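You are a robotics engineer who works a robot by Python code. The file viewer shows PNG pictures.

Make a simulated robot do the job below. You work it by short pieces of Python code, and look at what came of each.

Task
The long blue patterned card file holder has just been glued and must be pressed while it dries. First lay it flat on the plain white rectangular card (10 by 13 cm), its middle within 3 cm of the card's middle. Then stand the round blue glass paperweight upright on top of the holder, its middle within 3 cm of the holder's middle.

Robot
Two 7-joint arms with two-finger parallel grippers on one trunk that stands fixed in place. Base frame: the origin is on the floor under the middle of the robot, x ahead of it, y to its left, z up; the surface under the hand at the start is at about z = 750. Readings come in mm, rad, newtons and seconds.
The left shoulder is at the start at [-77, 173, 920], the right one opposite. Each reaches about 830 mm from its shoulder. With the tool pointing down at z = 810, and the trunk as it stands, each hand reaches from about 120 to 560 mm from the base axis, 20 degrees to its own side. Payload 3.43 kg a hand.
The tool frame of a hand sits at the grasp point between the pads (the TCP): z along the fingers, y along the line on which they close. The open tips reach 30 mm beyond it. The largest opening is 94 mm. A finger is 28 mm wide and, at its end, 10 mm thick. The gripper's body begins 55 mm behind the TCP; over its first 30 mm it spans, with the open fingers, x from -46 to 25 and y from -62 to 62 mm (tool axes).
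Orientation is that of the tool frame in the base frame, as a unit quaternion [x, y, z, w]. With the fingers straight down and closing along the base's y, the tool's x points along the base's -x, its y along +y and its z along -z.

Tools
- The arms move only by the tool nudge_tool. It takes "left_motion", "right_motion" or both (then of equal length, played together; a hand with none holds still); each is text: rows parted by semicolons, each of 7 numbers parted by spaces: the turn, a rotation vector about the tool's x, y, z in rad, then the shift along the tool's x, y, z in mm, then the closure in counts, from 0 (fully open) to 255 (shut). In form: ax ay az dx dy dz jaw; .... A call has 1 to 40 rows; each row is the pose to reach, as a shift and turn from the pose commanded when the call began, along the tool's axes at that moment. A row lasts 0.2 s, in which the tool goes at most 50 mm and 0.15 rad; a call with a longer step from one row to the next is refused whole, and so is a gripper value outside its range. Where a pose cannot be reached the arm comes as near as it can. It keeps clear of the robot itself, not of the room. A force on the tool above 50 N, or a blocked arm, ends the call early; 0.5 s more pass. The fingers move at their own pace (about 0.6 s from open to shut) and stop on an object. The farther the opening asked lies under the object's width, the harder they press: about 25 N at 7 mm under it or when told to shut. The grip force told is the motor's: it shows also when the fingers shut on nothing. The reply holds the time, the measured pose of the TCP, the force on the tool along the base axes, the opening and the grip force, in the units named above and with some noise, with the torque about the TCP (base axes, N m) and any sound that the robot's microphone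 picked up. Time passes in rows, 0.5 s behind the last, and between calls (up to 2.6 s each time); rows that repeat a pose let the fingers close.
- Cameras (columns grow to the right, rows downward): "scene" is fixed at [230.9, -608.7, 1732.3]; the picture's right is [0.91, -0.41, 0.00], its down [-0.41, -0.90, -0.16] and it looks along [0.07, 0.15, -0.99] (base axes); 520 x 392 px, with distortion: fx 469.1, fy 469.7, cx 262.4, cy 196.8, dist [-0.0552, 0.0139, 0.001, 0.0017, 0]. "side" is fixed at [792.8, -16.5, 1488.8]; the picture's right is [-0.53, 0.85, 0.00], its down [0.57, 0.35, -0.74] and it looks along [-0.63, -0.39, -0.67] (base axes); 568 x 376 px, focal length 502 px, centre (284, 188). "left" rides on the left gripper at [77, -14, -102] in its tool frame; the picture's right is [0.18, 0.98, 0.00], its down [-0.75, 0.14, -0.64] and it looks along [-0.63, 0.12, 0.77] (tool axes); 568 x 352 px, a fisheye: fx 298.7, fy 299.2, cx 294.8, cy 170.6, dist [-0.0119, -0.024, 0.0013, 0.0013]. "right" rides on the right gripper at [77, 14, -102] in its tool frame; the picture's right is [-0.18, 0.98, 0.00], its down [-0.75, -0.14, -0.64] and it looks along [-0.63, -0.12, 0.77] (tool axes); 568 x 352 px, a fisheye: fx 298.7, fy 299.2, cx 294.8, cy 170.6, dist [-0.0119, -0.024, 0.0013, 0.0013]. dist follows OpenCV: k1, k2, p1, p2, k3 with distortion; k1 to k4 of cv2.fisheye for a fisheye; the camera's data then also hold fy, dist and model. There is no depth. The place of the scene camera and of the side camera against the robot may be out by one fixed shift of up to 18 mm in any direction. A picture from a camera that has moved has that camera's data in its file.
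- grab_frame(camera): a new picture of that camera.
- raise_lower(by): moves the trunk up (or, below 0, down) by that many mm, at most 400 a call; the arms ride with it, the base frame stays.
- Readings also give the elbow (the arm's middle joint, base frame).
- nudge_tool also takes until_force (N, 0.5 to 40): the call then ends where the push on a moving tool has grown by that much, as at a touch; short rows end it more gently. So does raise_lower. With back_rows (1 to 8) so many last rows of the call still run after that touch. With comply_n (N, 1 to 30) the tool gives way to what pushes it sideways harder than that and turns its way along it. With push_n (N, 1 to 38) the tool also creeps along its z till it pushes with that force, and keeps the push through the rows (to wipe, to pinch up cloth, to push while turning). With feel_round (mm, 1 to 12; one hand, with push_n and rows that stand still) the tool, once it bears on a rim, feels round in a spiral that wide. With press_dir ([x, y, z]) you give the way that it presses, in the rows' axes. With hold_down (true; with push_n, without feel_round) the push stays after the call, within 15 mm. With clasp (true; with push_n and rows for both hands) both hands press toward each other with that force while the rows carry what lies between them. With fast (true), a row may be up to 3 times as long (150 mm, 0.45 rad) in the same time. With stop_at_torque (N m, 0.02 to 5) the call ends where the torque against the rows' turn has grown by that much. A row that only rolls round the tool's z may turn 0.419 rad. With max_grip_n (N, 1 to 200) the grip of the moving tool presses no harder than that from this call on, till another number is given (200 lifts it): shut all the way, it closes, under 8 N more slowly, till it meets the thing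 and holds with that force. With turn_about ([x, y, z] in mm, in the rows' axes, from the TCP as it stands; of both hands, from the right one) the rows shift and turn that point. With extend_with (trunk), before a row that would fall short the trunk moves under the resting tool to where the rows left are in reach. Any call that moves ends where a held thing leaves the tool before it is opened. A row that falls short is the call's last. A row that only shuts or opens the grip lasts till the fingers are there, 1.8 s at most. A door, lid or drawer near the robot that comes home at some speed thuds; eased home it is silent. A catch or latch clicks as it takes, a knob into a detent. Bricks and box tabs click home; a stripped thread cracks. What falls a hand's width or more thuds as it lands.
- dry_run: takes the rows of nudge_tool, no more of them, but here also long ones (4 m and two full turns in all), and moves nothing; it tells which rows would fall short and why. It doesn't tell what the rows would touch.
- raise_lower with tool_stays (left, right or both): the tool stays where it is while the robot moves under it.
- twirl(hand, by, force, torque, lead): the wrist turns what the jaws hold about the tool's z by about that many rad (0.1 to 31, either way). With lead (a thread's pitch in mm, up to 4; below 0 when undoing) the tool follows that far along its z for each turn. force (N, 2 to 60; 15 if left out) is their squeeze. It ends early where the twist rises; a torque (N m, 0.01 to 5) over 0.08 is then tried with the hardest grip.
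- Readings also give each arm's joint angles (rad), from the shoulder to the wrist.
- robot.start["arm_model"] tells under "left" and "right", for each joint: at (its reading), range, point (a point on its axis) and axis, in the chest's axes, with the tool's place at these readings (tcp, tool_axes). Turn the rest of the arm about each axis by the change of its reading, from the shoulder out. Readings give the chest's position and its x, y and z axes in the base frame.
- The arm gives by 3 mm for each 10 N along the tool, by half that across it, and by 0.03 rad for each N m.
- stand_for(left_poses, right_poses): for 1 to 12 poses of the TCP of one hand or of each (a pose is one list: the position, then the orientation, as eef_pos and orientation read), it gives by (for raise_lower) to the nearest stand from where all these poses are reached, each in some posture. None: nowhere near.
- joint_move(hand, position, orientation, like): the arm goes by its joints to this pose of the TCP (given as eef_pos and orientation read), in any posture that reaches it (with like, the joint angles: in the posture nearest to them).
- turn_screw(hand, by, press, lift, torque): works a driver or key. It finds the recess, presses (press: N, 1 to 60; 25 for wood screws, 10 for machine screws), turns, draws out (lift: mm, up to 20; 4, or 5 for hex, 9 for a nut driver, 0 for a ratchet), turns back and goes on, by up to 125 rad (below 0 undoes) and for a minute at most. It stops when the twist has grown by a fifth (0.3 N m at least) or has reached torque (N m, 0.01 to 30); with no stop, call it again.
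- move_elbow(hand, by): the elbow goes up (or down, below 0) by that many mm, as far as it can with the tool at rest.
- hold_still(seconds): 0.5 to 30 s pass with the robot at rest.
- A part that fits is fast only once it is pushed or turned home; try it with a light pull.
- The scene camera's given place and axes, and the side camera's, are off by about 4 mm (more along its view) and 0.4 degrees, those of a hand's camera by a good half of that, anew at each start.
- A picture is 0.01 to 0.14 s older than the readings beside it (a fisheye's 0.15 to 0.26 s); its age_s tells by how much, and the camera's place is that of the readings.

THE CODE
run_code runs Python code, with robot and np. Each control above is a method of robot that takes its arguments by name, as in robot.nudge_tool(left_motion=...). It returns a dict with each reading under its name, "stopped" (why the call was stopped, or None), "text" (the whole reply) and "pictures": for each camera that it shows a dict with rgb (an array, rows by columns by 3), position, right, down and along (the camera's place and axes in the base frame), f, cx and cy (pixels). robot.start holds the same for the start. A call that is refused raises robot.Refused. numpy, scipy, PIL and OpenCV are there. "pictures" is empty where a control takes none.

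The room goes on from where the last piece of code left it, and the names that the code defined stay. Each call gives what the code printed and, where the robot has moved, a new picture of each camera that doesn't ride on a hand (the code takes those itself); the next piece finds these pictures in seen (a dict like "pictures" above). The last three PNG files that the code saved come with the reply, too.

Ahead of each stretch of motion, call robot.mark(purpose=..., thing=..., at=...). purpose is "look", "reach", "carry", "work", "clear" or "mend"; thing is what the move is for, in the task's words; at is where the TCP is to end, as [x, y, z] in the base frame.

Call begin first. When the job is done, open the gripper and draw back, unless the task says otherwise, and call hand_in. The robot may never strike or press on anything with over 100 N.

Request:
begin()

```text
The code runs in /workdir/runs/start0.
t: 0.0
left_eef_pos: [362.1, -32.0, 1045.0]
left_orientation: [-0.001, 1.0, 0.0, 0.0]
left_wrist_force: [0.4, 0.6, 0.4]
left_ft_torque: [0.02, 0.0, -0.02]
left_finger_gap: 94.0
left_grasp_force: 0.1
left_joint angles: [-0.78, 0.572, -0.094, 0.927, -0.339, 1.717, 0.628]
left_elbow: [122.4, 126.5, 1173.6]
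right_eef_pos: [288.5, -317.9, 1088.0]
right_orientation: [0.0, 1.0, 0.0, -0.001]
right_wrist_force: [-1.1, 1.4, 0.1]
right_ft_torque: [-0.02, 0.02, 0.04]
right_finger_gap: 94.1
right_grasp_force: 0.1
right_joint angles: [0.04, -0.04, 0.079, 1.267, -0.353, 1.723, -0.082]
right_elbow: [0.2, -281.8, 1215.3]
trunk travel left (down, up): [-197.0, 139.0]
chest position: [-106.9, -0.4, 925.5]
chest axes: [[0.9829, 0.0002, -0.1841], [-0.0002, 1.0, 0.0], [0.1841, 0.0, 0.9829]]
at 0 s; pictures: scene, side
```

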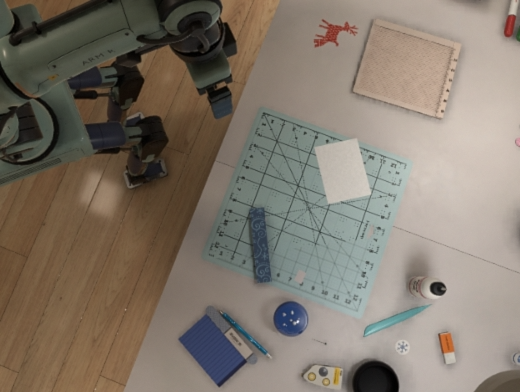

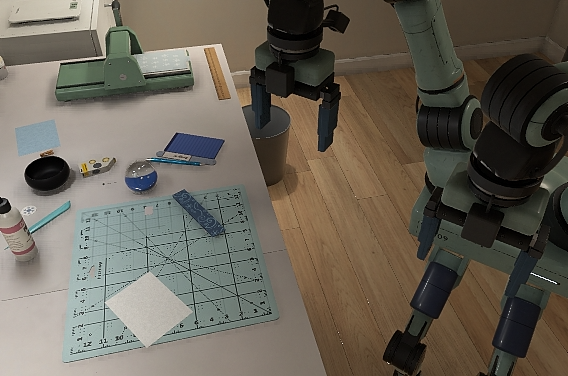

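```python
import cv2, numpy as np
from PIL import Image
S=robot.start
print(S.keys())
P=S['pictures']
for k,p in P.items():
    print(k,{a:(b if a!='rgb' else b.shape) for a,b in p.items()})
def crop(p,box,s,name):
    im=Image.fromarray(p['rgb']).crop(box); im=im.resize((im.width*s,im.height*s),Image.BICUBIC); im.save(name)
crop(P['scene'],(190,100,430,370),4,'a.png')
crop(P['side'],(50,130,300,376),4,'b.png')
print(S['arm_model'])
```

```text
dict_keys(['stopped', 'text', 't', 'left_eef_pos', 'left_orientation', 'left_wrist_force', 'left_ft_torque', 'left_finger_gap', 'left_grasp_force', 'left_joint angles', 'left_elbow', 'right_eef_pos', 'right_orientation', 'right_wrist_force', 'right_ft_torque', 'right_finger_gap', 'right_grasp_force', 'right_joint angles', 'right_elbow', 'trunk travel left (down, up)', 'chest position', 'chest axes', 'pictures', 'arm_model'])
scene {'position': array([ 230.9, -608.7, 1732.3]), 'right': array([ 0.9113, -0.4118,  0.    ]), 'down': array([-0.4065, -0.8995, -0.1602]), 'along': array([ 0.066 ,  0.146 , -0.9871]), 'f': 469.1, 'cx': 262.4, 'cy': 196.8, 'fy': 469.7, 'dist': array([-0.0552,  0.0139,  0.001 ,  0.0017,  0.    ]), 'model': 'radial', 'age_s': 0.032, 'rgb': (392, 520, 3)}
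right {'position': array([ 212.2, -303.8, 1189.4]), 'right': array([1.836e-01, 9.830e-01, 8.000e-04]), 'down': array([ 0.7528, -0.1412,  0.643 ]), 'along': array([ 0.6322, -0.1175, -0.7658]), 'f': 298.7, 'cx': 294.8, 'cy': 170.6, 'fy': 299.2, 'dist': array([-0.0119, -0.024 ,  0.0013,  0.0013]), 'model': 'fisheye', 'age_s': 0.208, 'rgb': (352, 568, 3)}
left {'position': array([ 285.9,  -47.1, 1147. ]), 'right': array([-1.846e-01,  9.828e-01, -9.000e-04]), 'down': array([0.7535, 0.1421, 0.642 ]), 'along': array([ 0.6311,  0.1178, -0.7667]), 'f': 298.7, 'cx': 294.8, 'cy': 170.6, 'fy': 299.2, 'dist': array([-0.0119, -0.024 ,  0.0013,  0.0013]), 'model': 'fisheye', 'age_s': 0.23, 'rgb': (352, 568, 3)}
side {'position': array([ 792.8,  -16.5, 1488.8]), 'right': array([-0.5252,  0.851 ,  0.    ]), 'down': array([ 0.5678,  0.3504, -0.7449]), 'along': array([-0.6339, -0.3912, -0.6672]), 'f': 501.9, 'cx': 284.0, 'cy': 188.0, 'age_s': 0.024, 'rgb': (376, 568, 3)}
{'left': {'at': [-0.77964, 0.5716, -0.09425, 0.92625, -0.33894, 1.71775, 0.62762], 'range': [[-2.25147, 2.25147], [-1.46608, 2.05949], [-2.56563, 2.56563], [0.03491, 2.56563], [-2.86234, 2.86234], [-2.00713, 2.00713], [-3.00197, 3.00197]], 'point': [[30.0, 119.2, -148.5], [30.0, 173.4, 0.0], [67.2, 166.8, 89.0], [177.5, 127.3, 285.2], [246.7, 84.4, 346.0], [400.5, -33.1, 405.0], [413.4, -33.1, 336.2]], 'axis': [[0.0, 0.3429, 0.9394], [0.703, 0.6681, -0.2439], [-0.3848, 0.0688, -0.9205], [0.6436, 0.7349, -0.214], [-0.7601, 0.5807, -0.2917], [0.577, 0.8096, 0.1082], [-0.1844, 0.0001, 0.9829]], 'slides': [False, False, False, False, False, False, False], 'tcp': [438.3, -33.1, 203.6], 'tool_axes': [[-0.9829, -0.0002, -0.1844], [-0.0002, 1.0, -0.0001], [0.1844, -0.0001, -0.9829]]}, 'right': {'at': [0.03979, -0.04084, 0.07854, 1.26728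, -0.35203, 1.72212, -0.08168], 'range': [[-2.25147, 2.25147], [-1.46608, 2.05949], [-2.56563, 2.56563], [0.03491, 2.56563], [-2.86234, 2.86234], [-2.00713, 2.00713], [-3.00197, 3.00197]], 'point': [[30.0, -119.2, -148.5], [30.0, -173.4, 0.0], [26.1, -206.4, 90.8], [52.3, -282.6, 304.6], [129.9, -302.1, 367.3], [320.2, -318.4, 434.0], [333.2, -318.4, 365.2]], 'axis': [[0.0, 0.3429, -0.9394], [0.0398, 0.9386, 0.3426], [-0.0408, -0.3411, 0.9392], [-0.0387, 0.9398, 0.3396], [0.9406, -0.0805, 0.3298], [0.08, 0.9967, 0.015], [0.1843, 0.0, -0.9829]], 'slides': [False, False, False, False, False, False, False], 'tcp': [358.0, -318.4, 232.5], 'tool_axes': [[-0.9829, -0.0001, -0.1843], [-0.0001, 1.0, 0.0], [0.1843, 0.0, -0.9829]]}}
at 0 s; pictures: a.png, b.png
```

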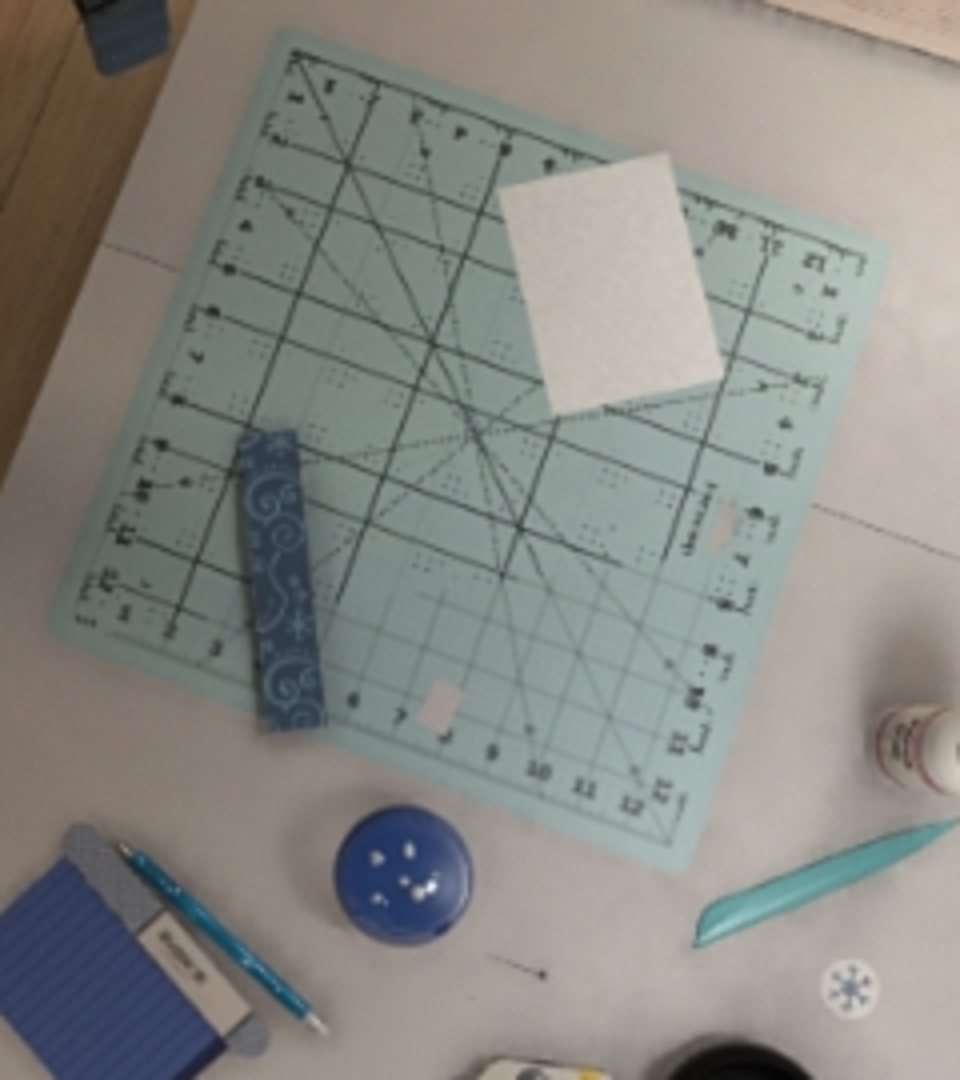

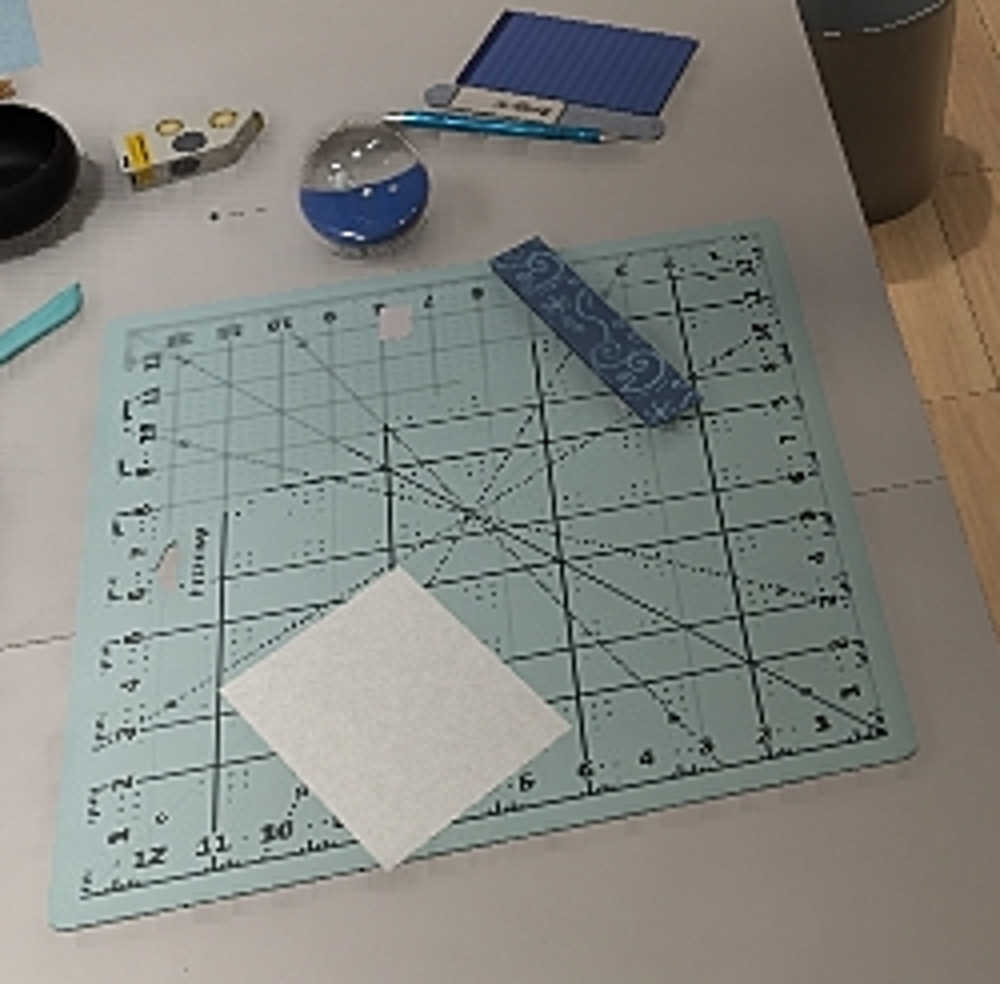

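```python
from scipy.spatial.transform import Rotation as R
def K(p): return np.array([[p['f'],0,p['cx']],[0,p.get('fy',p['f']),p['cy']],[0,0,1.]])
def ray(p,u,v):
    pt=np.array([[[u,v]]],float)
    m=p.get('model')
    if m=='fisheye': x,y=cv2.fisheye.undistortPoints(pt,K(p),np.array(p['dist'],float))[0,0]
    elif m: x,y=cv2.undistortPoints(pt,K(p),np.array(p['dist'],float))[0,0]
    else: x,y=(u-p['cx'])/p['f'],(v-p['cy'])/p['f']
    d=x*np.array(p['right'])+y*np.array(p['down'])+np.array(p['along'])
    return np.array(p['position'],float),d/np.linalg.norm(d)
def onz(p,u,v,z):
    o,d=ray(p,u,v); return o+d*(z-o[2])/d[2]
def proj(p,X):
    X=np.atleast_2d(np.array(X,float))-p['position']
    c=np.stack([X@p['right'],X@p['down'],X@p['along']],1)
    m=p.get('model')
    if m=='fisheye': return cv2.fisheye.projectPoints(c[:,None],np.zeros(3),np.zeros(3),K(p),np.array(p['dist'],float))[0][:,0]
    return cv2.projectPoints(c,np.zeros(3),np.zeros(3),K(p),np.array(p['dist'],float) if m else None)[0][:,0]
def tri(*rs):
    A=np.zeros((3,3));b=np.zeros(3)
    for o,d in rs:
        M=np.eye(3)-np.outer(d,d);A+=M;b+=M@o
    X=np.linalg.solve(A,b)
    return X,[round(float(np.linalg.norm(np.cross(X-o,d))),1) for o,d in rs]
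np.set_printoptions(precision=1,suppress=True)
sa=lambda x,y:(190+(x+.5)/4-.5,100+(y+.5)/4-.5)
sb=lambda x,y:(50+(x+.5)/4-.5,130+(y+.5)/4-.5)
pairs={'c1':((499,188),(572,726)),'c2':((667,152),(388,871)),'c3':((725,376),(220,690)),'c4':((553,416),(398,563)),
'h1':((238,432),(703,400)),'h2':((297,429),(655,428)),'h3':((327,726),(490,261)),'h4':((264,732),(536,236)),
'm1':((283,25),(920,757)),'m2':((892,243),(50,932)),'m3':((684,875),(108,320)),'m4':((45,630),(775,215))}
for k,(a,b) in pairs.items():
    print(k,*tri(ray(P['scene'],*sa(*a)),ray(P['side'],*sb(*b))),onz(P['scene'],*sa(*a),752),onz(P['side'],*sb(*b),752))
print(tri(ray(P['scene'],*sa(404,874)),ray(P['side'],*sb(365,185))))
crop(P['right'],(0,0,568,352),2,'a.png');crop(P['side'],(110,145,240,250),8,'b.png');crop(P['scene'],(230,195,330,345),7,'c.png')
```

```text
c1 [ 445.5 -412.4  753.7] [3.0, 3.0] [ 443.7 -410.   752. ] [ 446.9 -415.4  752. ]
c2 [ 537.9 -431.6  752.8] [3.5, 3.5] [ 535.4 -429.2  752. ] [ 540.2 -434.6  752. ]
c3 [ 511.6 -554.7  753.7] [3.7, 3.7] [ 509.2 -552.3  752. ] [ 513.5 -558.7  752. ]
c4 [ 418.8 -536.6  754.9] [3.7, 3.7] [ 416.5 -534.   752. ] [ 419.9 -541.4  752. ]
h1 [ 263.7 -476.6  758.5] [3.5, 3.5] [ 261.4 -473.2  752. ] [ 261.7 -483.   752. ]
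h2 [ 291.7 -486.8  757.5] [2.2, 2.2] [ 290.4 -484.6  752. ] [ 289.6 -491.8  752. ]
h3 [ 243.2 -633.5  760.6] [3.3, 3.3] [ 240.9 -631.4  752. ] [ 239.1 -643.1  752. ]
h4 [ 213.9 -624.1  761.1] [5.0, 5.0] [ 210.1 -620.9  752. ] [ 210.4 -635.1  752. ]
m1 [ 377.5 -278.8  748.8] [2.4, 2.4] [ 375.4 -278.1  752. ] [ 381.2 -279.3  752. ]
m2 [ 627.5 -526.8  751.9] [4.1, 4.1] [ 624.  -524.5  752. ] [ 630.4 -529.9  752. ]
m3 [ 378.4 -777.   754.8] [4.0, 4.0] [ 375.6 -774.9  752. ] [ 379.3 -783.2  752. ]
m4 [ 129.8 -528.6  757. ] [2.2, 2.2] [ 127.7 -526.6  752. ] [ 127.1 -533.5  752. ]
(array([ 247.8, -714.3,  781. ]), [3.3, 3.3])
at 0 s; pictures: a.png, b.png, c.png
```

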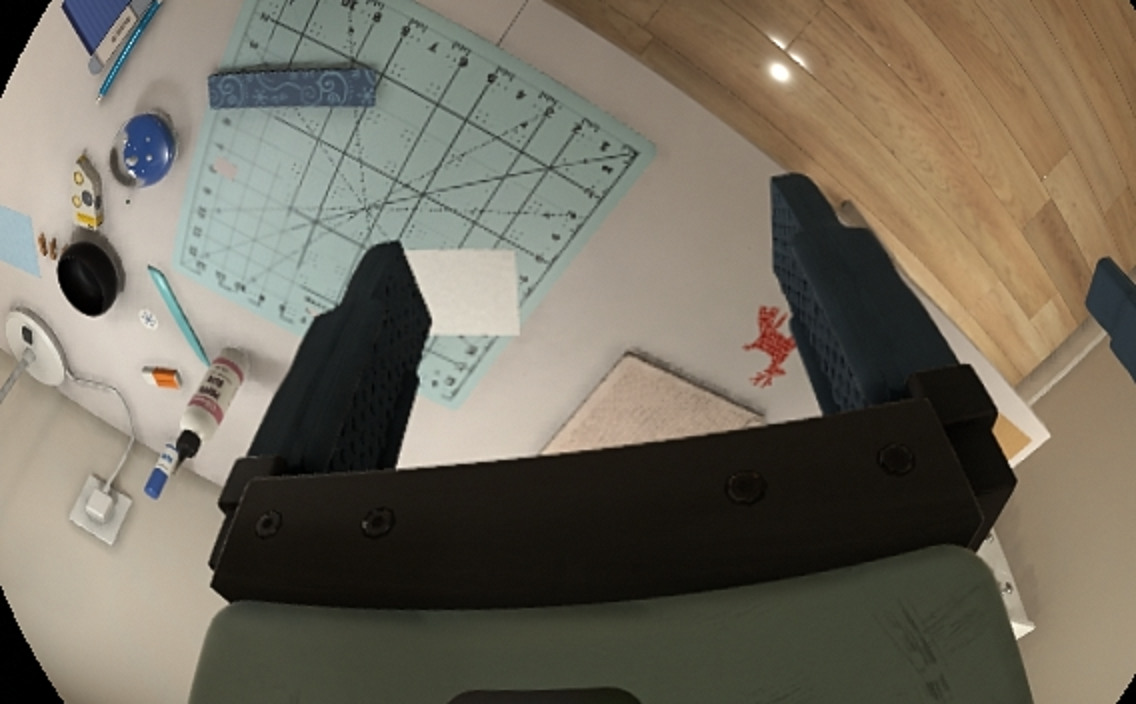

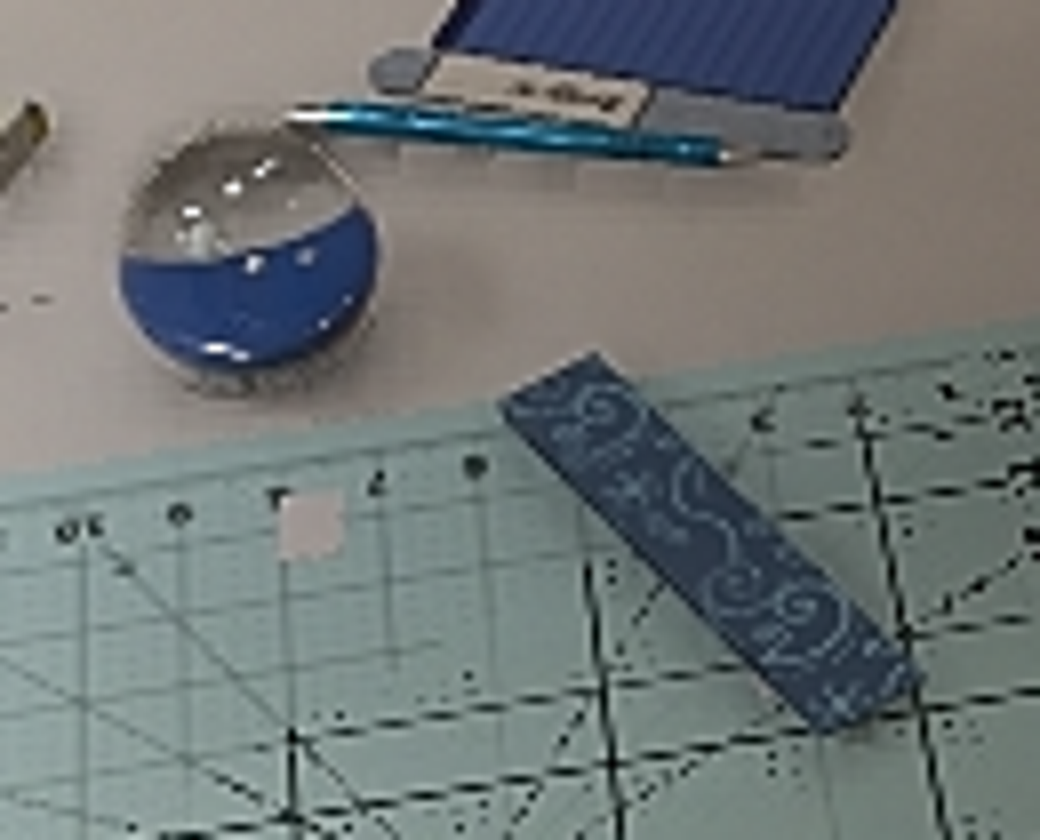

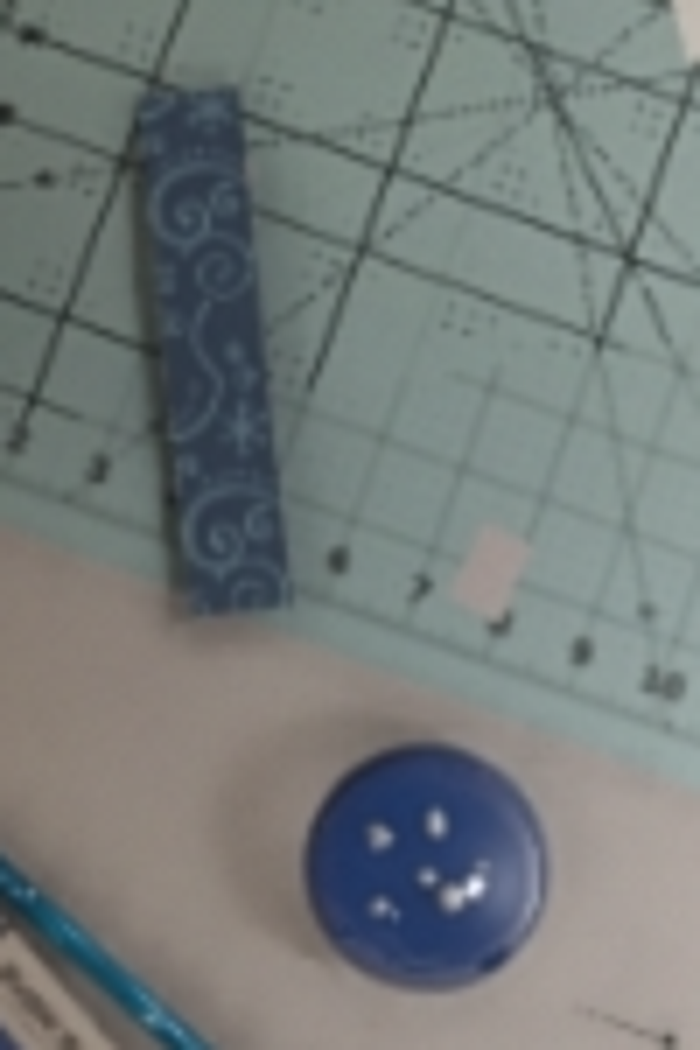

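```python
def quat(yaw):  # yaw of base about z applied to straight-down pose (closing along y at yaw 0)
    return (R.from_euler('z',yaw,degrees=True)*R.from_quat([0,1,0,0])).as_quat()
for yaw in (71.5,-108.5):
  for name,pos in (('hold',[253,-555,783]),('card',[478,-484,783]),('pw',[248,-714,785])):
    print(yaw,name,robot.stand_for(right_poses=[pos+list(quat(yaw))])['text'])
for yaw in (0,-30,-60,30):
  for name,pos in (('card',[478,-484,790]),('pw',[248,-714,785])):
    print(yaw,name,robot.stand_for(right_poses=[pos+list(quat(yaw))])['text'])
ims=[robot.grab_frame(camera='right')['pictures']['right'] for i in range(4)]
pr=dict(ims[0]);pr['rgb']=np.mean([i['rgb'] for i in ims],0).astype(np.uint8)
crop(pr,(40,10,200,110),8,'a.png');crop(pr,(70,40,340,220),4,'b.png');crop(P['left'],(0,0,568,352),2,'c.png')
```

```text
71.5 hold by: 100.0
71.5 card by: None
71.5 pw by: None
-108.5 hold by: 100.0
-108.5 card by: None
-108.5 pw by: None
0 card by: None
0 pw by: None
-30 card by: None
-30 pw by: None
-60 card by: None
-60 pw by: None
30 card by: None
30 pw by: None
at 0 s; pictures: scene, side, a.png, b.png, c.png
```

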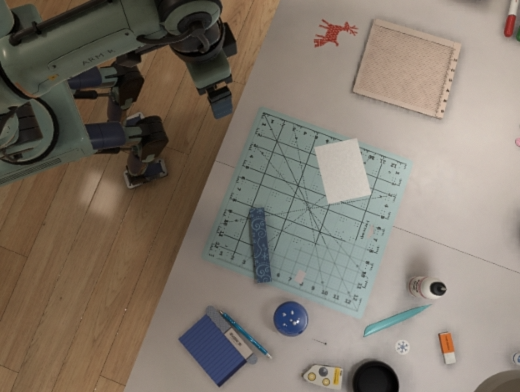

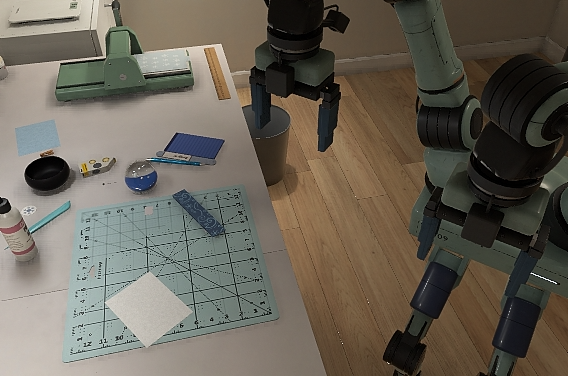

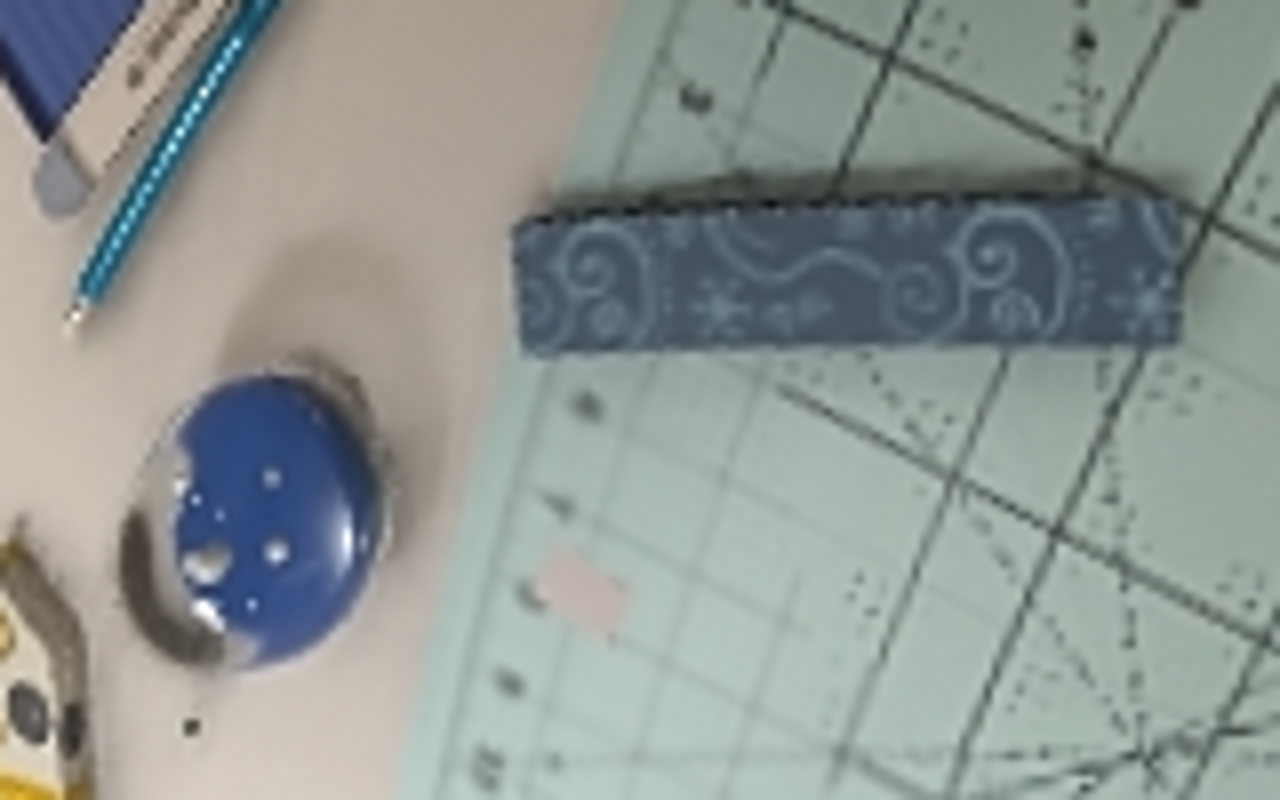

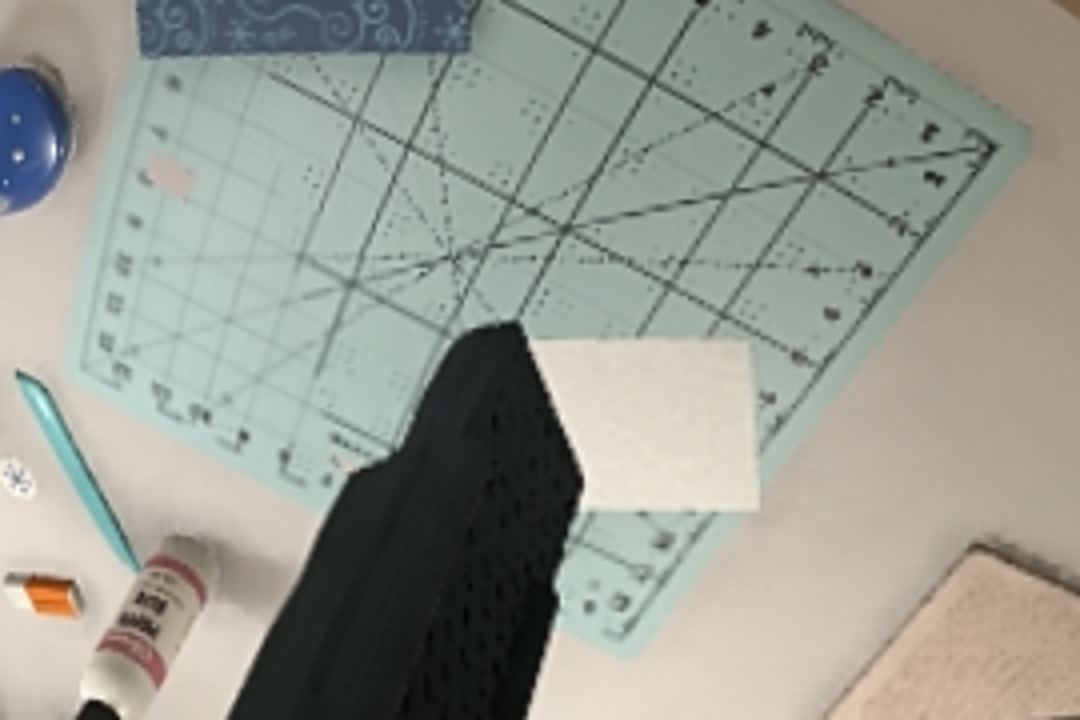

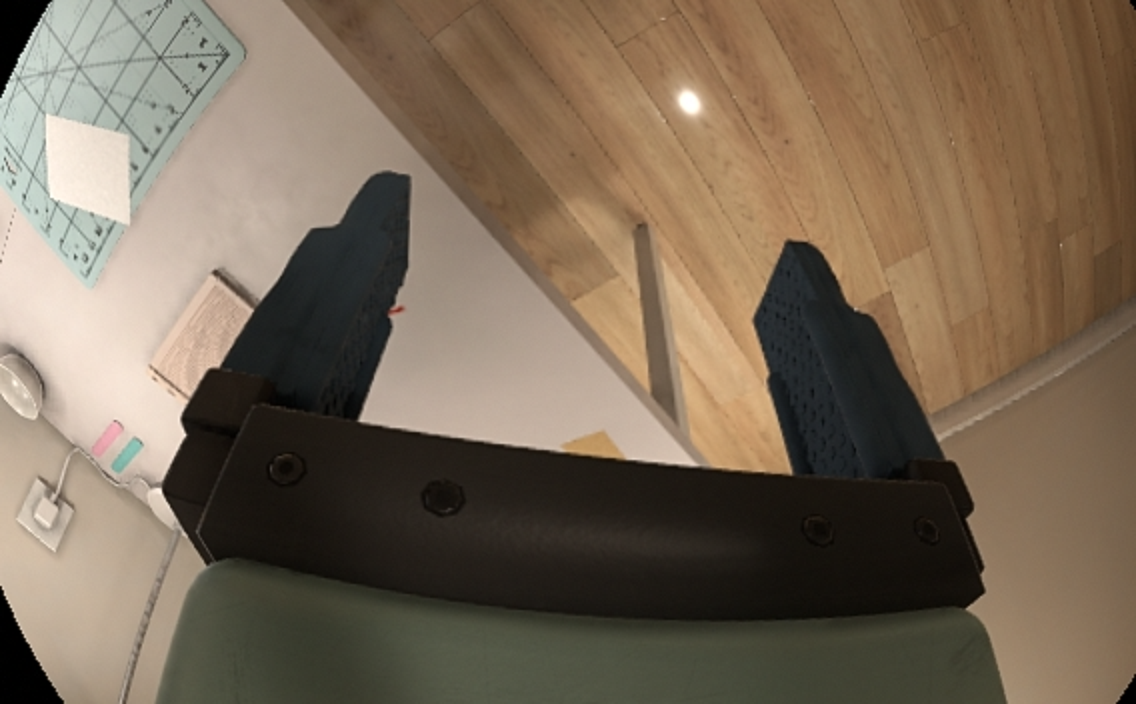

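```python
def rot(yaw,tilt,roll=0):
    # fingers lean toward the horizontal direction 'yaw' by tilt, closing line stays level
    return R.from_euler('z',yaw,degrees=True)*R.from_euler('y',-tilt,degrees=True)*R.from_euler('x',roll,degrees=True)*R.from_quat([0,1,0,0])
print(rot(0,30).as_matrix()*100)
def sf(*poses): return robot.stand_for(right_poses=[[float(x) for x in list(p)+list(r.as_quat())] for p,r in poses])['by']
for name,pos,yaws in (('hold',[253,-555,783],[-108.5]),('card',[478,-484,783],[-102,-85,-65,-45,-30,-12]),('pw',[248,-714,785],[-100,-80,-60,-45,-30])):
    for yaw in yaws:
        print(name,yaw,[(t,sf((pos,rot(yaw,t)))) for t in (0,5,10,15,20,25,30,40,50)])
ra=lambda x,y:(40+(x+.5)/8-.5,10+(y+.5)/8-.5)
rb=lambda x,y:(70+(x+.5)/4-.5,40+(y+.5)/4-.5)
lc=lambda x,y:((x+.5)/2-.5,(y+.5)/2-.5)
rp={'h1':ra(1180,198),'h2':ra(1183,343),'h3':ra(521,355),'h4':ra(513,228),'c1':rb(749,339),'c2':rb(760,512),'m1':rb(1040,140),'m2':rb(630,665),'m3':rb(62,378)}
lp={'c1':lc(130,133),'c2':lc(130,225),'c3':lc(49,197),'c4':lc(46,114),'m1':lc(249,52),'m2':lc(90,292)}
for k,(a,b) in pairs.items():
    rs=[ray(P['scene'],*sa(*a)),ray(P['side'],*sb(*b))]
    s=f'{k} fixed {tri(*rs)[0]}'
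    if k in rp: s+=f" right {onz(pr,*rp[k],758 if k[0]=='h' else 752)}"
    if k in lp: s+=f" left {onz(P['left'],*lp[k],752)}"
    if k in lp and k in rp: s+=f" both {tri(ray(pr,*rp[k]),ray(P['left'],*lp[k]))}"
    print(s)
```

```text
[[-86.6   0.   50. ]
 [  0.  100.    0. ]
 [-50.    0.  -86.6]]
hold -108.5 [(0, 100.0), (5, 0.0), (10, 0.0), (15, 0.0), (20, 0.0), (25, 0.0), (30, 0.0), (40, 0.0), (50, 0.0)]
card -102 [(0, None), (5, None), (10, None), (15, None), (20, None), (25, 100.0), (30, 100.0), (40, 100.0), (50, 100.0)]
card -85 [(0, None), (5, None), (10, None), (15, 100.0), (20, 100.0), (25, 100.0), (30, 100.0), (40, 100.0), (50, 100.0)]
card -65 [(0, None), (5, None), (10, 100.0), (15, 100.0), (20, 100.0), (25, 100.0), (30, 100.0), (40, 100.0), (50, 100.0)]
card -45 [(0, None), (5, None), (10, 100.0), (15, 100.0), (20, 100.0), (25, 100.0), (30, 100.0), (40, 100.0), (50, 0.0)]
card -30 [(0, None), (5, None), (10, 100.0), (15, 100.0), (20, 100.0), (25, 100.0), (30, 100.0), (40, 100.0), (50, 0.0)]
card -12 [(0, None), (5, None), (10, 100.0), (15, 100.0), (20, 100.0), (25, 100.0), (30, 100.0), (40, 100.0), (50, 0.0)]
pw -100 [(0, None), (5, None), (10, 100.0), (15, 100.0), (20, 100.0), (25, 100.0), (30, 100.0), (40, 100.0), (50, 100.0)]
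pw -80 [(0, None), (5, None), (10, 100.0), (15, 100.0), (20, 100.0), (25, 100.0), (30, 100.0), (40, 100.0), (50, 0.0)]
pw -60 [(0, None), (5, None), (10, 100.0), (15, 100.0), (20, 100.0), (25, 100.0), (30, 100.0), (40, 0.0), (50, 0.0)]
pw -45 [(0, None), (5, None), (10, 100.0), (15, 100.0), (20, 100.0), (25, 100.0), (30, 100.0), (40, 0.0), (50, 0.0)]
pw -30 [(0, None), (5, None), (10, 100.0), (15, 100.0), (20, 100.0), (25, 100.0), (30, 100.0), (40, 0.0), (50, 0.0)]
c1 fixed [ 445.5 -412.4  753.7] right [ 459.8 -415.8  752. ] left [ 456.3 -413.9  752. ] both (array([ 458.3, -415.5,  751.4]), [1.6, 1.6])
c2 fixed [ 537.9 -431.6  752.8] right [ 553.7 -435.4  752. ] left [ 551.  -436.1  752. ] both (array([ 550.5, -434.4,  754.5]), [1.0, 1.0])
c3 fixed [ 511.6 -554.7  753.7] left [ 524.8 -562.   752. ]
c4 fixed [ 418.8 -536.6  754.9] left [ 432.2 -539.6  752. ]
h1 fixed [ 263.7 -476.6  758.5] right [ 277.2 -479.6  758. ]
h2 fixed [ 291.7 -486.8  757.5] right [ 305.6 -488.5  758. ]
h3 fixed [ 243.2 -633.5  760.6] right [ 257.  -638.1  758. ]
h4 fixed [ 213.9 -624.1  761.1] right [ 229.7 -627.8  758. ]
m1 fixed [ 377.5 -278.8  748.8] right [ 391.8 -281.8  752. ] left [ 388.7 -279.   752. ] both (array([ 391.1, -281.4,  749.3]), [1.7, 1.7])
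m2 fixed [ 627.5 -526.8  751.9] right [ 644.5 -534.1  752. ] left [ 642.6 -533.2  752. ] both (array([ 643.4, -533.7,  752.2]), [0.7, 0.7])
m3 fixed [ 378.4 -777.   754.8] right [ 394.5 -784.2  752. ]
m4 fixed [ 129.8 -528.6  757. ]
at 0 s; pictures: scene, side
```

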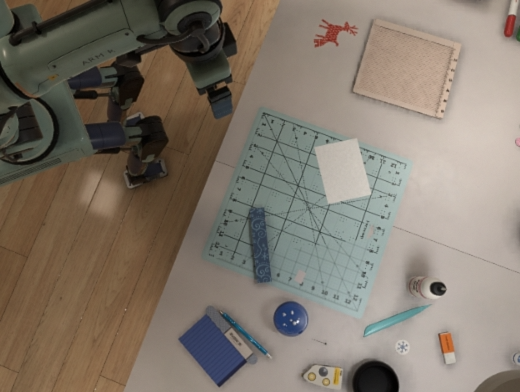

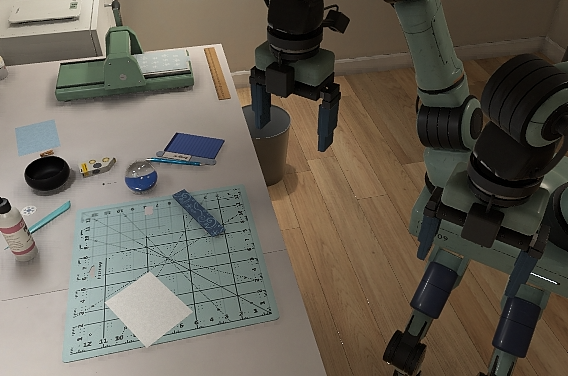

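```python
for name,pos,yaws in (('hold',[267,-558,783],[-108]),('card',[492,-488,783],[-102,-90,-80,-65,-45,-30]),('cardup',[492,-488,850],[-102,-90,-80,-65,-45,-30]),('pw',[262,-719,785],[-80,-60,-45,-30]),('pwup',[262,-719,860],[-80,-60,-45,-30])):
    for yaw in yaws:
        print(name,yaw,[(t,sf((pos,rot(yaw,t)))) for t in (0,5,10,15,20,25,30,35,40)])
AM=S['arm_model']['right']
def fk(q,st):
    Rm=np.eye(3);t=np.zeros(3);pts=[]
    for i in range(7):
        a=np.array(AM['axis'][i]);a/=np.linalg.norm(a);p=np.array(AM['point'][i])
        pts.append(Rm@p+t)
        r=R.from_rotvec(a*(q[i]-AM['at'][i])).as_matrix()
        t=Rm@(p-r@p)+t;Rm=Rm@r
    C=np.array(st['chest axes']).T;c=np.array(st['chest position'])
    return C@(Rm@np.array(AM['tcp'])+t)+c, C@Rm@np.array(AM['tool_axes']).T,[C@p+c for p in pts]
print(fk(S['right_joint angles'],S))
def rows_from(p0,r0,poses):
    out=[]
    for p,r,j in poses:
        a=(r0.inv()*r).as_rotvec();d=r0.inv().apply(np.array(p)-p0)
        out.append('%.4f %.4f %.4f %.2f %.2f %.2f %d'%(*a,*d,round(j)))
    return '; '.join(out)
p0=np.array(S['right_eef_pos']);r0=R.from_quat(S['right_orientation'])
print(robot.dry_run(right_motion=rows_from(p0,r0,[([275,-530,870],rot(-108,25),100),([270,-550,785],rot(-108,25),100),([275,-540,830],rot(-108,25),100),([487,-478,830],rot(-70,25),100)]))['text'])
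```

```text
hold -108 [(0, 100.0), (5, 100.0), (10, 0.0), (15, 0.0), (20, 0.0), (25, 0.0), (30, 0.0), (35, 0.0), (40, 0.0)]
card -102 [(0, None), (5, None), (10, None), (15, None), (20, None), (25, None), (30, None), (35, None), (40, None)]
card -90 [(0, None), (5, None), (10, None), (15, None), (20, None), (25, 100.0), (30, 100.0), (35, 100.0), (40, 100.0)]
card -80 [(0, None), (5, None), (10, None), (15, None), (20, 100.0), (25, 100.0), (30, 100.0), (35, 100.0), (40, 100.0)]
card -65 [(0, None), (5, None), (10, None), (15, 100.0), (20, 100.0), (25, 100.0), (30, 100.0), (35, 100.0), (40, 100.0)]
card -45 [(0, None), (5, None), (10, None), (15, 100.0), (20, 100.0), (25, 100.0), (30, 100.0), (35, 100.0), (40, 100.0)]
card -30 [(0, None), (5, None), (10, 100.0), (15, 100.0), (20, 100.0), (25, 100.0), (30, 100.0), (35, 100.0), (40, 100.0)]
cardup -102 [(0, None), (5, None), (10, None), (15, None), (20, None), (25, None), (30, None), (35, None), (40, None)]
cardup -90 [(0, None), (5, None), (10, None), (15, None), (20, None), (25, 100.0), (30, 100.0), (35, 100.0), (40, 100.0)]
cardup -80 [(0, None), (5, None), (10, None), (15, None), (20, 100.0), (25, 100.0), (30, 100.0), (35, 100.0), (40, 100.0)]
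cardup -65 [(0, None), (5, None), (10, None), (15, 100.0), (20, 100.0), (25, 100.0), (30, 100.0), (35, 100.0), (40, 100.0)]
cardup -45 [(0, None), (5, None), (10, 100.0), (15, 100.0), (20, 100.0), (25, 100.0), (30, 100.0), (35, 100.0), (40, 100.0)]
cardup -30 [(0, None), (5, None), (10, 100.0), (15, 100.0), (20, 100.0), (25, 100.0), (30, 100.0), (35, 100.0), (40, 100.0)]
pw -80 [(0, None), (5, None), (10, None), (15, 100.0), (20, 100.0), (25, 100.0), (30, 100.0), (35, 100.0), (40, 100.0)]
pw -60 [(0, None), (5, None), (10, None), (15, 100.0), (20, 100.0), (25, 100.0), (30, 100.0), (35, 100.0), (40, 100.0)]
pw -45 [(0, None), (5, None), (10, None), (15, 100.0), (20, 100.0), (25, 100.0), (30, 100.0), (35, 100.0), (40, 100.0)]
pw -30 [(0, None), (5, None), (10, None), (15, 100.0), (20, 100.0), (25, 100.0), (30, 100.0), (35, 100.0), (40, 100.0)]
pwup -80 [(0, None), (5, None), (10, None), (15, 100.0), (20, 100.0), (25, 100.0), (30, 100.0), (35, 100.0), (40, 100.0)]
pwup -60 [(0, None), (5, None), (10, None), (15, 100.0), (20, 100.0), (25, 100.0), (30, 100.0), (35, 100.0), (40, 100.0)]
pwup -45 [(0, None), (5, None), (10, None), (15, 100.0), (20, 100.0), (25, 100.0), (30, 100.0), (35, 100.0), (40, 100.0)]
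pwup -30 [(0, None), (5, None), (10, None), (15, 100.0), (20, 100.0), (25, 100.0), (30, 100.0), (35, 100.0), (40, 100.0)]
(array([ 287.9, -318.8, 1087.9]), array([[-1., -0., -0.],
       [-0.,  1., -0.],
       [ 0., -0., -1.]]), [array([-104.7, -119.6,  774. ]), array([ -77.4, -173.8,  920. ]), array([ -64.4, -206.8, 1009.9]), array([   0.9, -283. , 1215.2]), array([  88.8, -302.4, 1262.5]), array([ 288.1, -318.6, 1292.9]), array([ 288.1, -318.7, 1222.9])])
every row is in reach
at 0 s; pictures: scene, side
```

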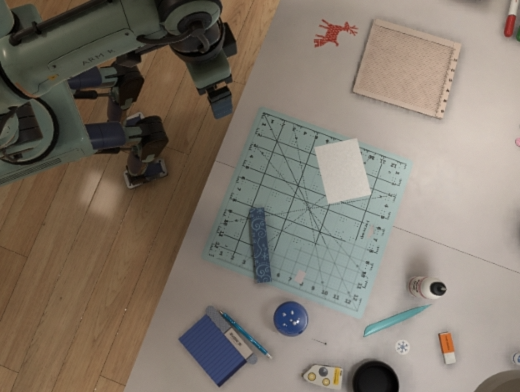

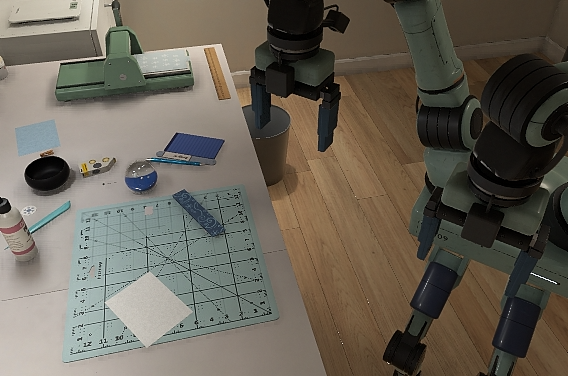

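```python
plan=[([280,-520,870],rot(-108,20),100),([267,-558,784],rot(-108,20),100),([267,-558,830],rot(-108,20),100),([492,-488,830],rot(-70,20),100),([492,-488,784],rot(-70,20),100),([480,-470,860],rot(-70,20),100),([250,-695,860],rot(-65,20),100),([262,-719,788],rot(-65,20),100),([262,-719,850],rot(-65,20),100),([492,-488,850],rot(-70,20),100)]
print(robot.dry_run(right_motion=rows_from(p0,r0,plan))['text'])
print(sf(*[(p,r) for p,r,j in plan]))
off=np.array([13.5,-3.5,-2])
def cor(p):
    q=dict(p);q['position']=np.array(p['position'])+off;return q
sc=cor(P['scene']);sd=cor(P['side'])
a=onz(sc,230+304.5/7-.5,195+866/7-.5,780);b=onz(sc,230+550.5/7-.5,195+866/7-.5,780);print(a,b,np.linalg.norm(a-b),(a+b)/2)
print(tri(ray(sc,230+427.5/7-.5,195+866/7-.5),ray(sd,110+250/8-.5,145+257/8-.5),ray(pr,*ra(256,515))))
```

```text
every row is in reach
100.0
[ 227.  -701.3  780. ] [ 290.3 -729.9  780. ] 69.43174304390052 [ 258.6 -715.6  780. ]
(array([ 260.8, -718.5,  775.1]), [3.1, 4.1, 1.2])
at 0 s; pictures: scene, side
```

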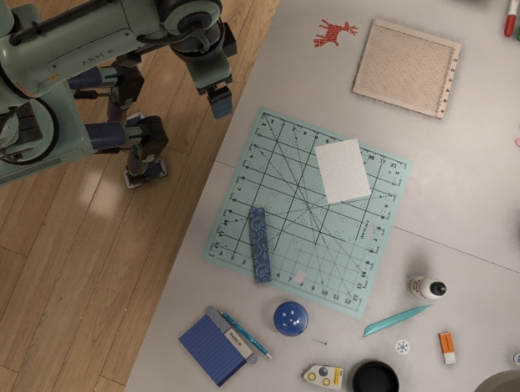

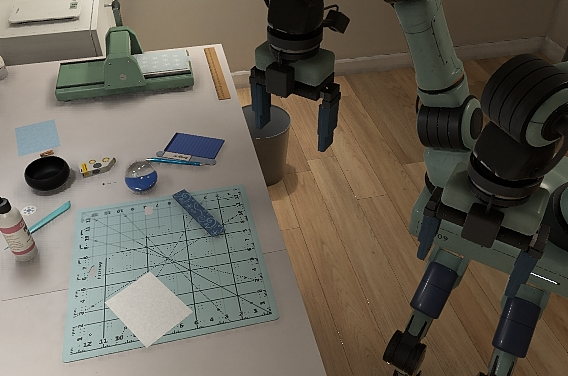

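```python
from scipy.spatial.transform import Slerp
from scipy.interpolate import BSpline
cmd={'p':p0.copy(),'r':r0,'j':0}
def make(ctrl,r1,j1,n,rwin=(0,1),jwin=(0,1)):
    pts=np.array([cmd['p']]+[np.array(c,float) for c in ctrl]);k=min(2,len(pts)-1)
    kn=np.r_[[0]*k,np.linspace(0,1,len(pts)-k+1),[1]*k]
    C=BSpline(kn,pts,k)(np.linspace(0,1,400));L=np.r_[0,np.cumsum(np.linalg.norm(np.diff(C,axis=0),axis=1))];L=L/max(L[-1],1e-9)
    sl=Slerp([0,1],R.concatenate([cmd['r'],r1]));out=[]
    w=lambda s,W:float(np.clip((s-W[0])/(W[1]-W[0]),0,1))
    for i in range(1,n+1):
        s=.5-.5*np.cos(np.pi*i/n)
        out.append((np.array([np.interp(s,L,C[:,a]) for a in range(3)]),sl(w(s,rwin)),cmd['j']+(j1-cmd['j'])*w(s,jwin)))
    return out
def show(r):
    print({k:r[k] for k in ('stopped','t','right_eef_pos','right_orientation','right_wrist_force','right_ft_torque','right_finger_gap','right_grasp_force','right_joint angles','right_elbow','chest position') if k in r})
def go(poses,**kw):
    global last
    txt=rows_from(cmd['p'],cmd['r'],poses)
    d=robot.dry_run(right_motion=txt)['text']
    if 'every row is in reach' not in d: print('DRY',d);return None
    last=robot.nudge_tool(right_motion=txt,**kw)
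    cmd.update(p=np.array(poses[-1][0],float),r=poses[-1][1],j=poses[-1][2])
    if last['stopped']: cmd['p']=np.array(last['right_eef_pos']);print(last['text'])
    else: show(last)
    return last
def frame(c,n=3):
    ims=[robot.grab_frame(camera=c)['pictures'][c] for i in range(n)]
    p=dict(ims[-1]);p['rgb']=np.mean([i['rgb'] for i in ims],0).astype(np.uint8);return p
rg=rot(-108,20)
pre=np.array([267.4,-558.5,784])-60*rg.apply([0,0,1])
robot.mark(purpose='reach',thing='long blue patterned card file holder',at=[float(x) for x in pre])
go(make([pre-90*rg.apply([0,0,1]),pre],rg,100,22))
f1=frame('right');crop(f1,(0,0,568,352),2,'a.png')
```

```text
{'stopped': None, 't': 5.0, 'right_eef_pos': [273.4, -540.2, 839.5], 'right_orientation': [0.798, 0.578, -0.14, 0.103], 'right_wrist_force': [-0.1, 0.4, 0.6], 'right_ft_torque': [0.03, 0.0, 0.0], 'right_finger_gap': 56.8, 'right_grasp_force': 0.1, 'right_joint angles': [0.342, 0.248, -0.278, 1.564, -0.552, 0.937, 1.552], 'right_elbow': [74.7, -324.2, 1165.7], 'chest position': [-106.9, -0.4, 925.5]}
at 5 s; pictures: scene, side, a.png
```

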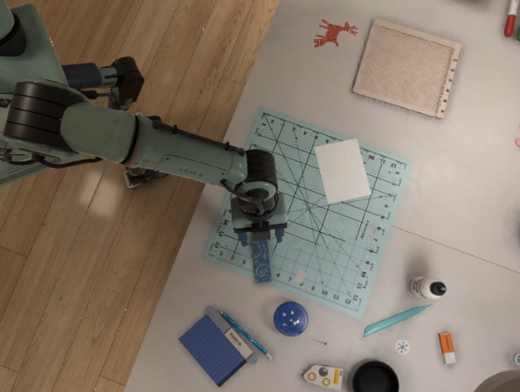

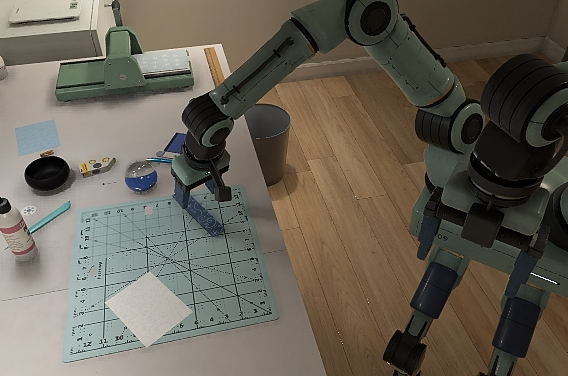

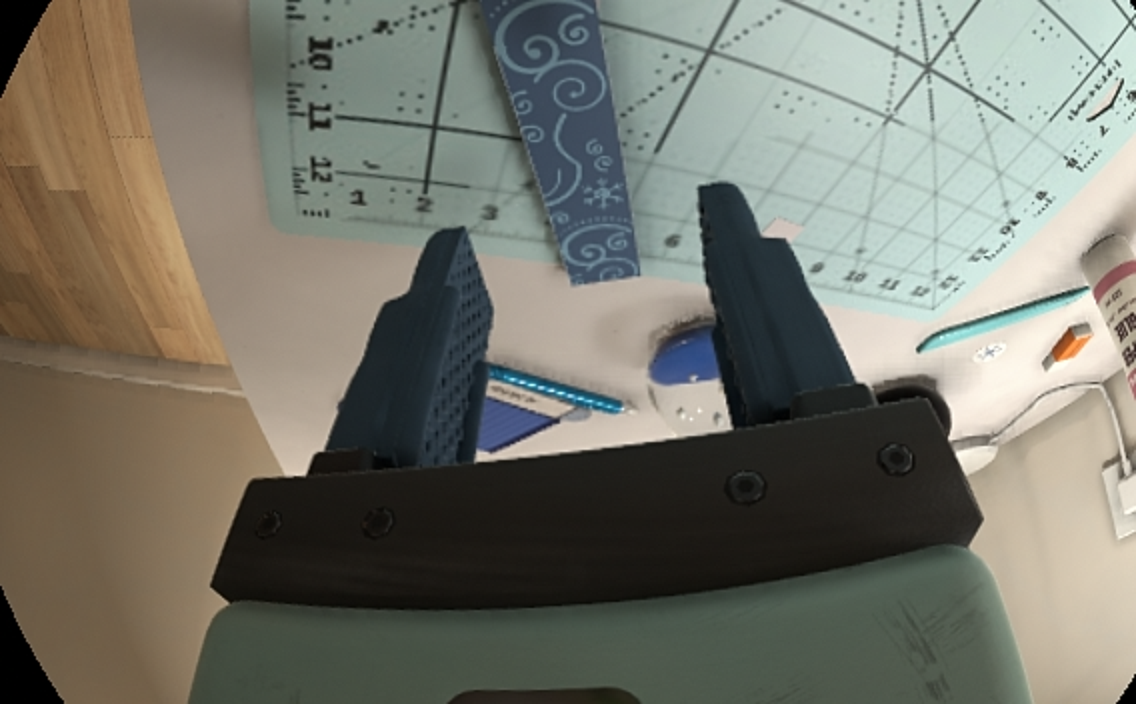

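```python
def ortho(p,c,yaw,z,w,h,s):
    # picture up = direction yaw ; s px per mm
    a=np.radians(yaw);f=np.array([np.cos(a),np.sin(a),0]);rt=np.array([np.sin(a),-np.cos(a),0])
    U,V=np.meshgrid((np.arange(int(w*s))+.5)/s-w/2,(np.arange(int(h*s))+.5)/s-h/2)
    X=np.array([c[0],c[1],z])+U[...,None]*rt-V[...,None]*f
    uv=proj(p,X.reshape(-1,3)).reshape(U.shape+(2,)).astype(np.float32)
    return cv2.remap(p['rgb'],uv[...,0],uv[...,1],cv2.INTER_CUBIC)
hc=[267.4,-558.5]
ims=[ortho(p,hc,-108,752,130,200,4) for p in (f1,pr,sc)]
for im in ims: cv2.line(im,(260,0),(260,800),(255,0,0),1);cv2.line(im,(0,400),(520,400),(255,0,0),1)
Image.fromarray(np.hstack(ims)).save('a.png')
crop(f1,(200,0,400,160),6,'b.png')
# finger tip check in tool frame
Rt=R.from_quat(last['right_orientation']);pt=np.array(last['right_eef_pos'])
for x in (7,10,14):
  print(x,[ (proj(f1,pt+Rt.apply([x,y,30]))[0]-[200,0]+.5)*6 for y in (-28.4,28.4)])
```

```text
7 [array([233.3, 732.3]), array([890.7, 624.4])]
10 [array([223.5, 703. ]), array([887.3, 592.7])]
14 [array([210.2, 663.2]), array([882.5, 549.6])]
at 5 s; pictures: a.png, b.png
```

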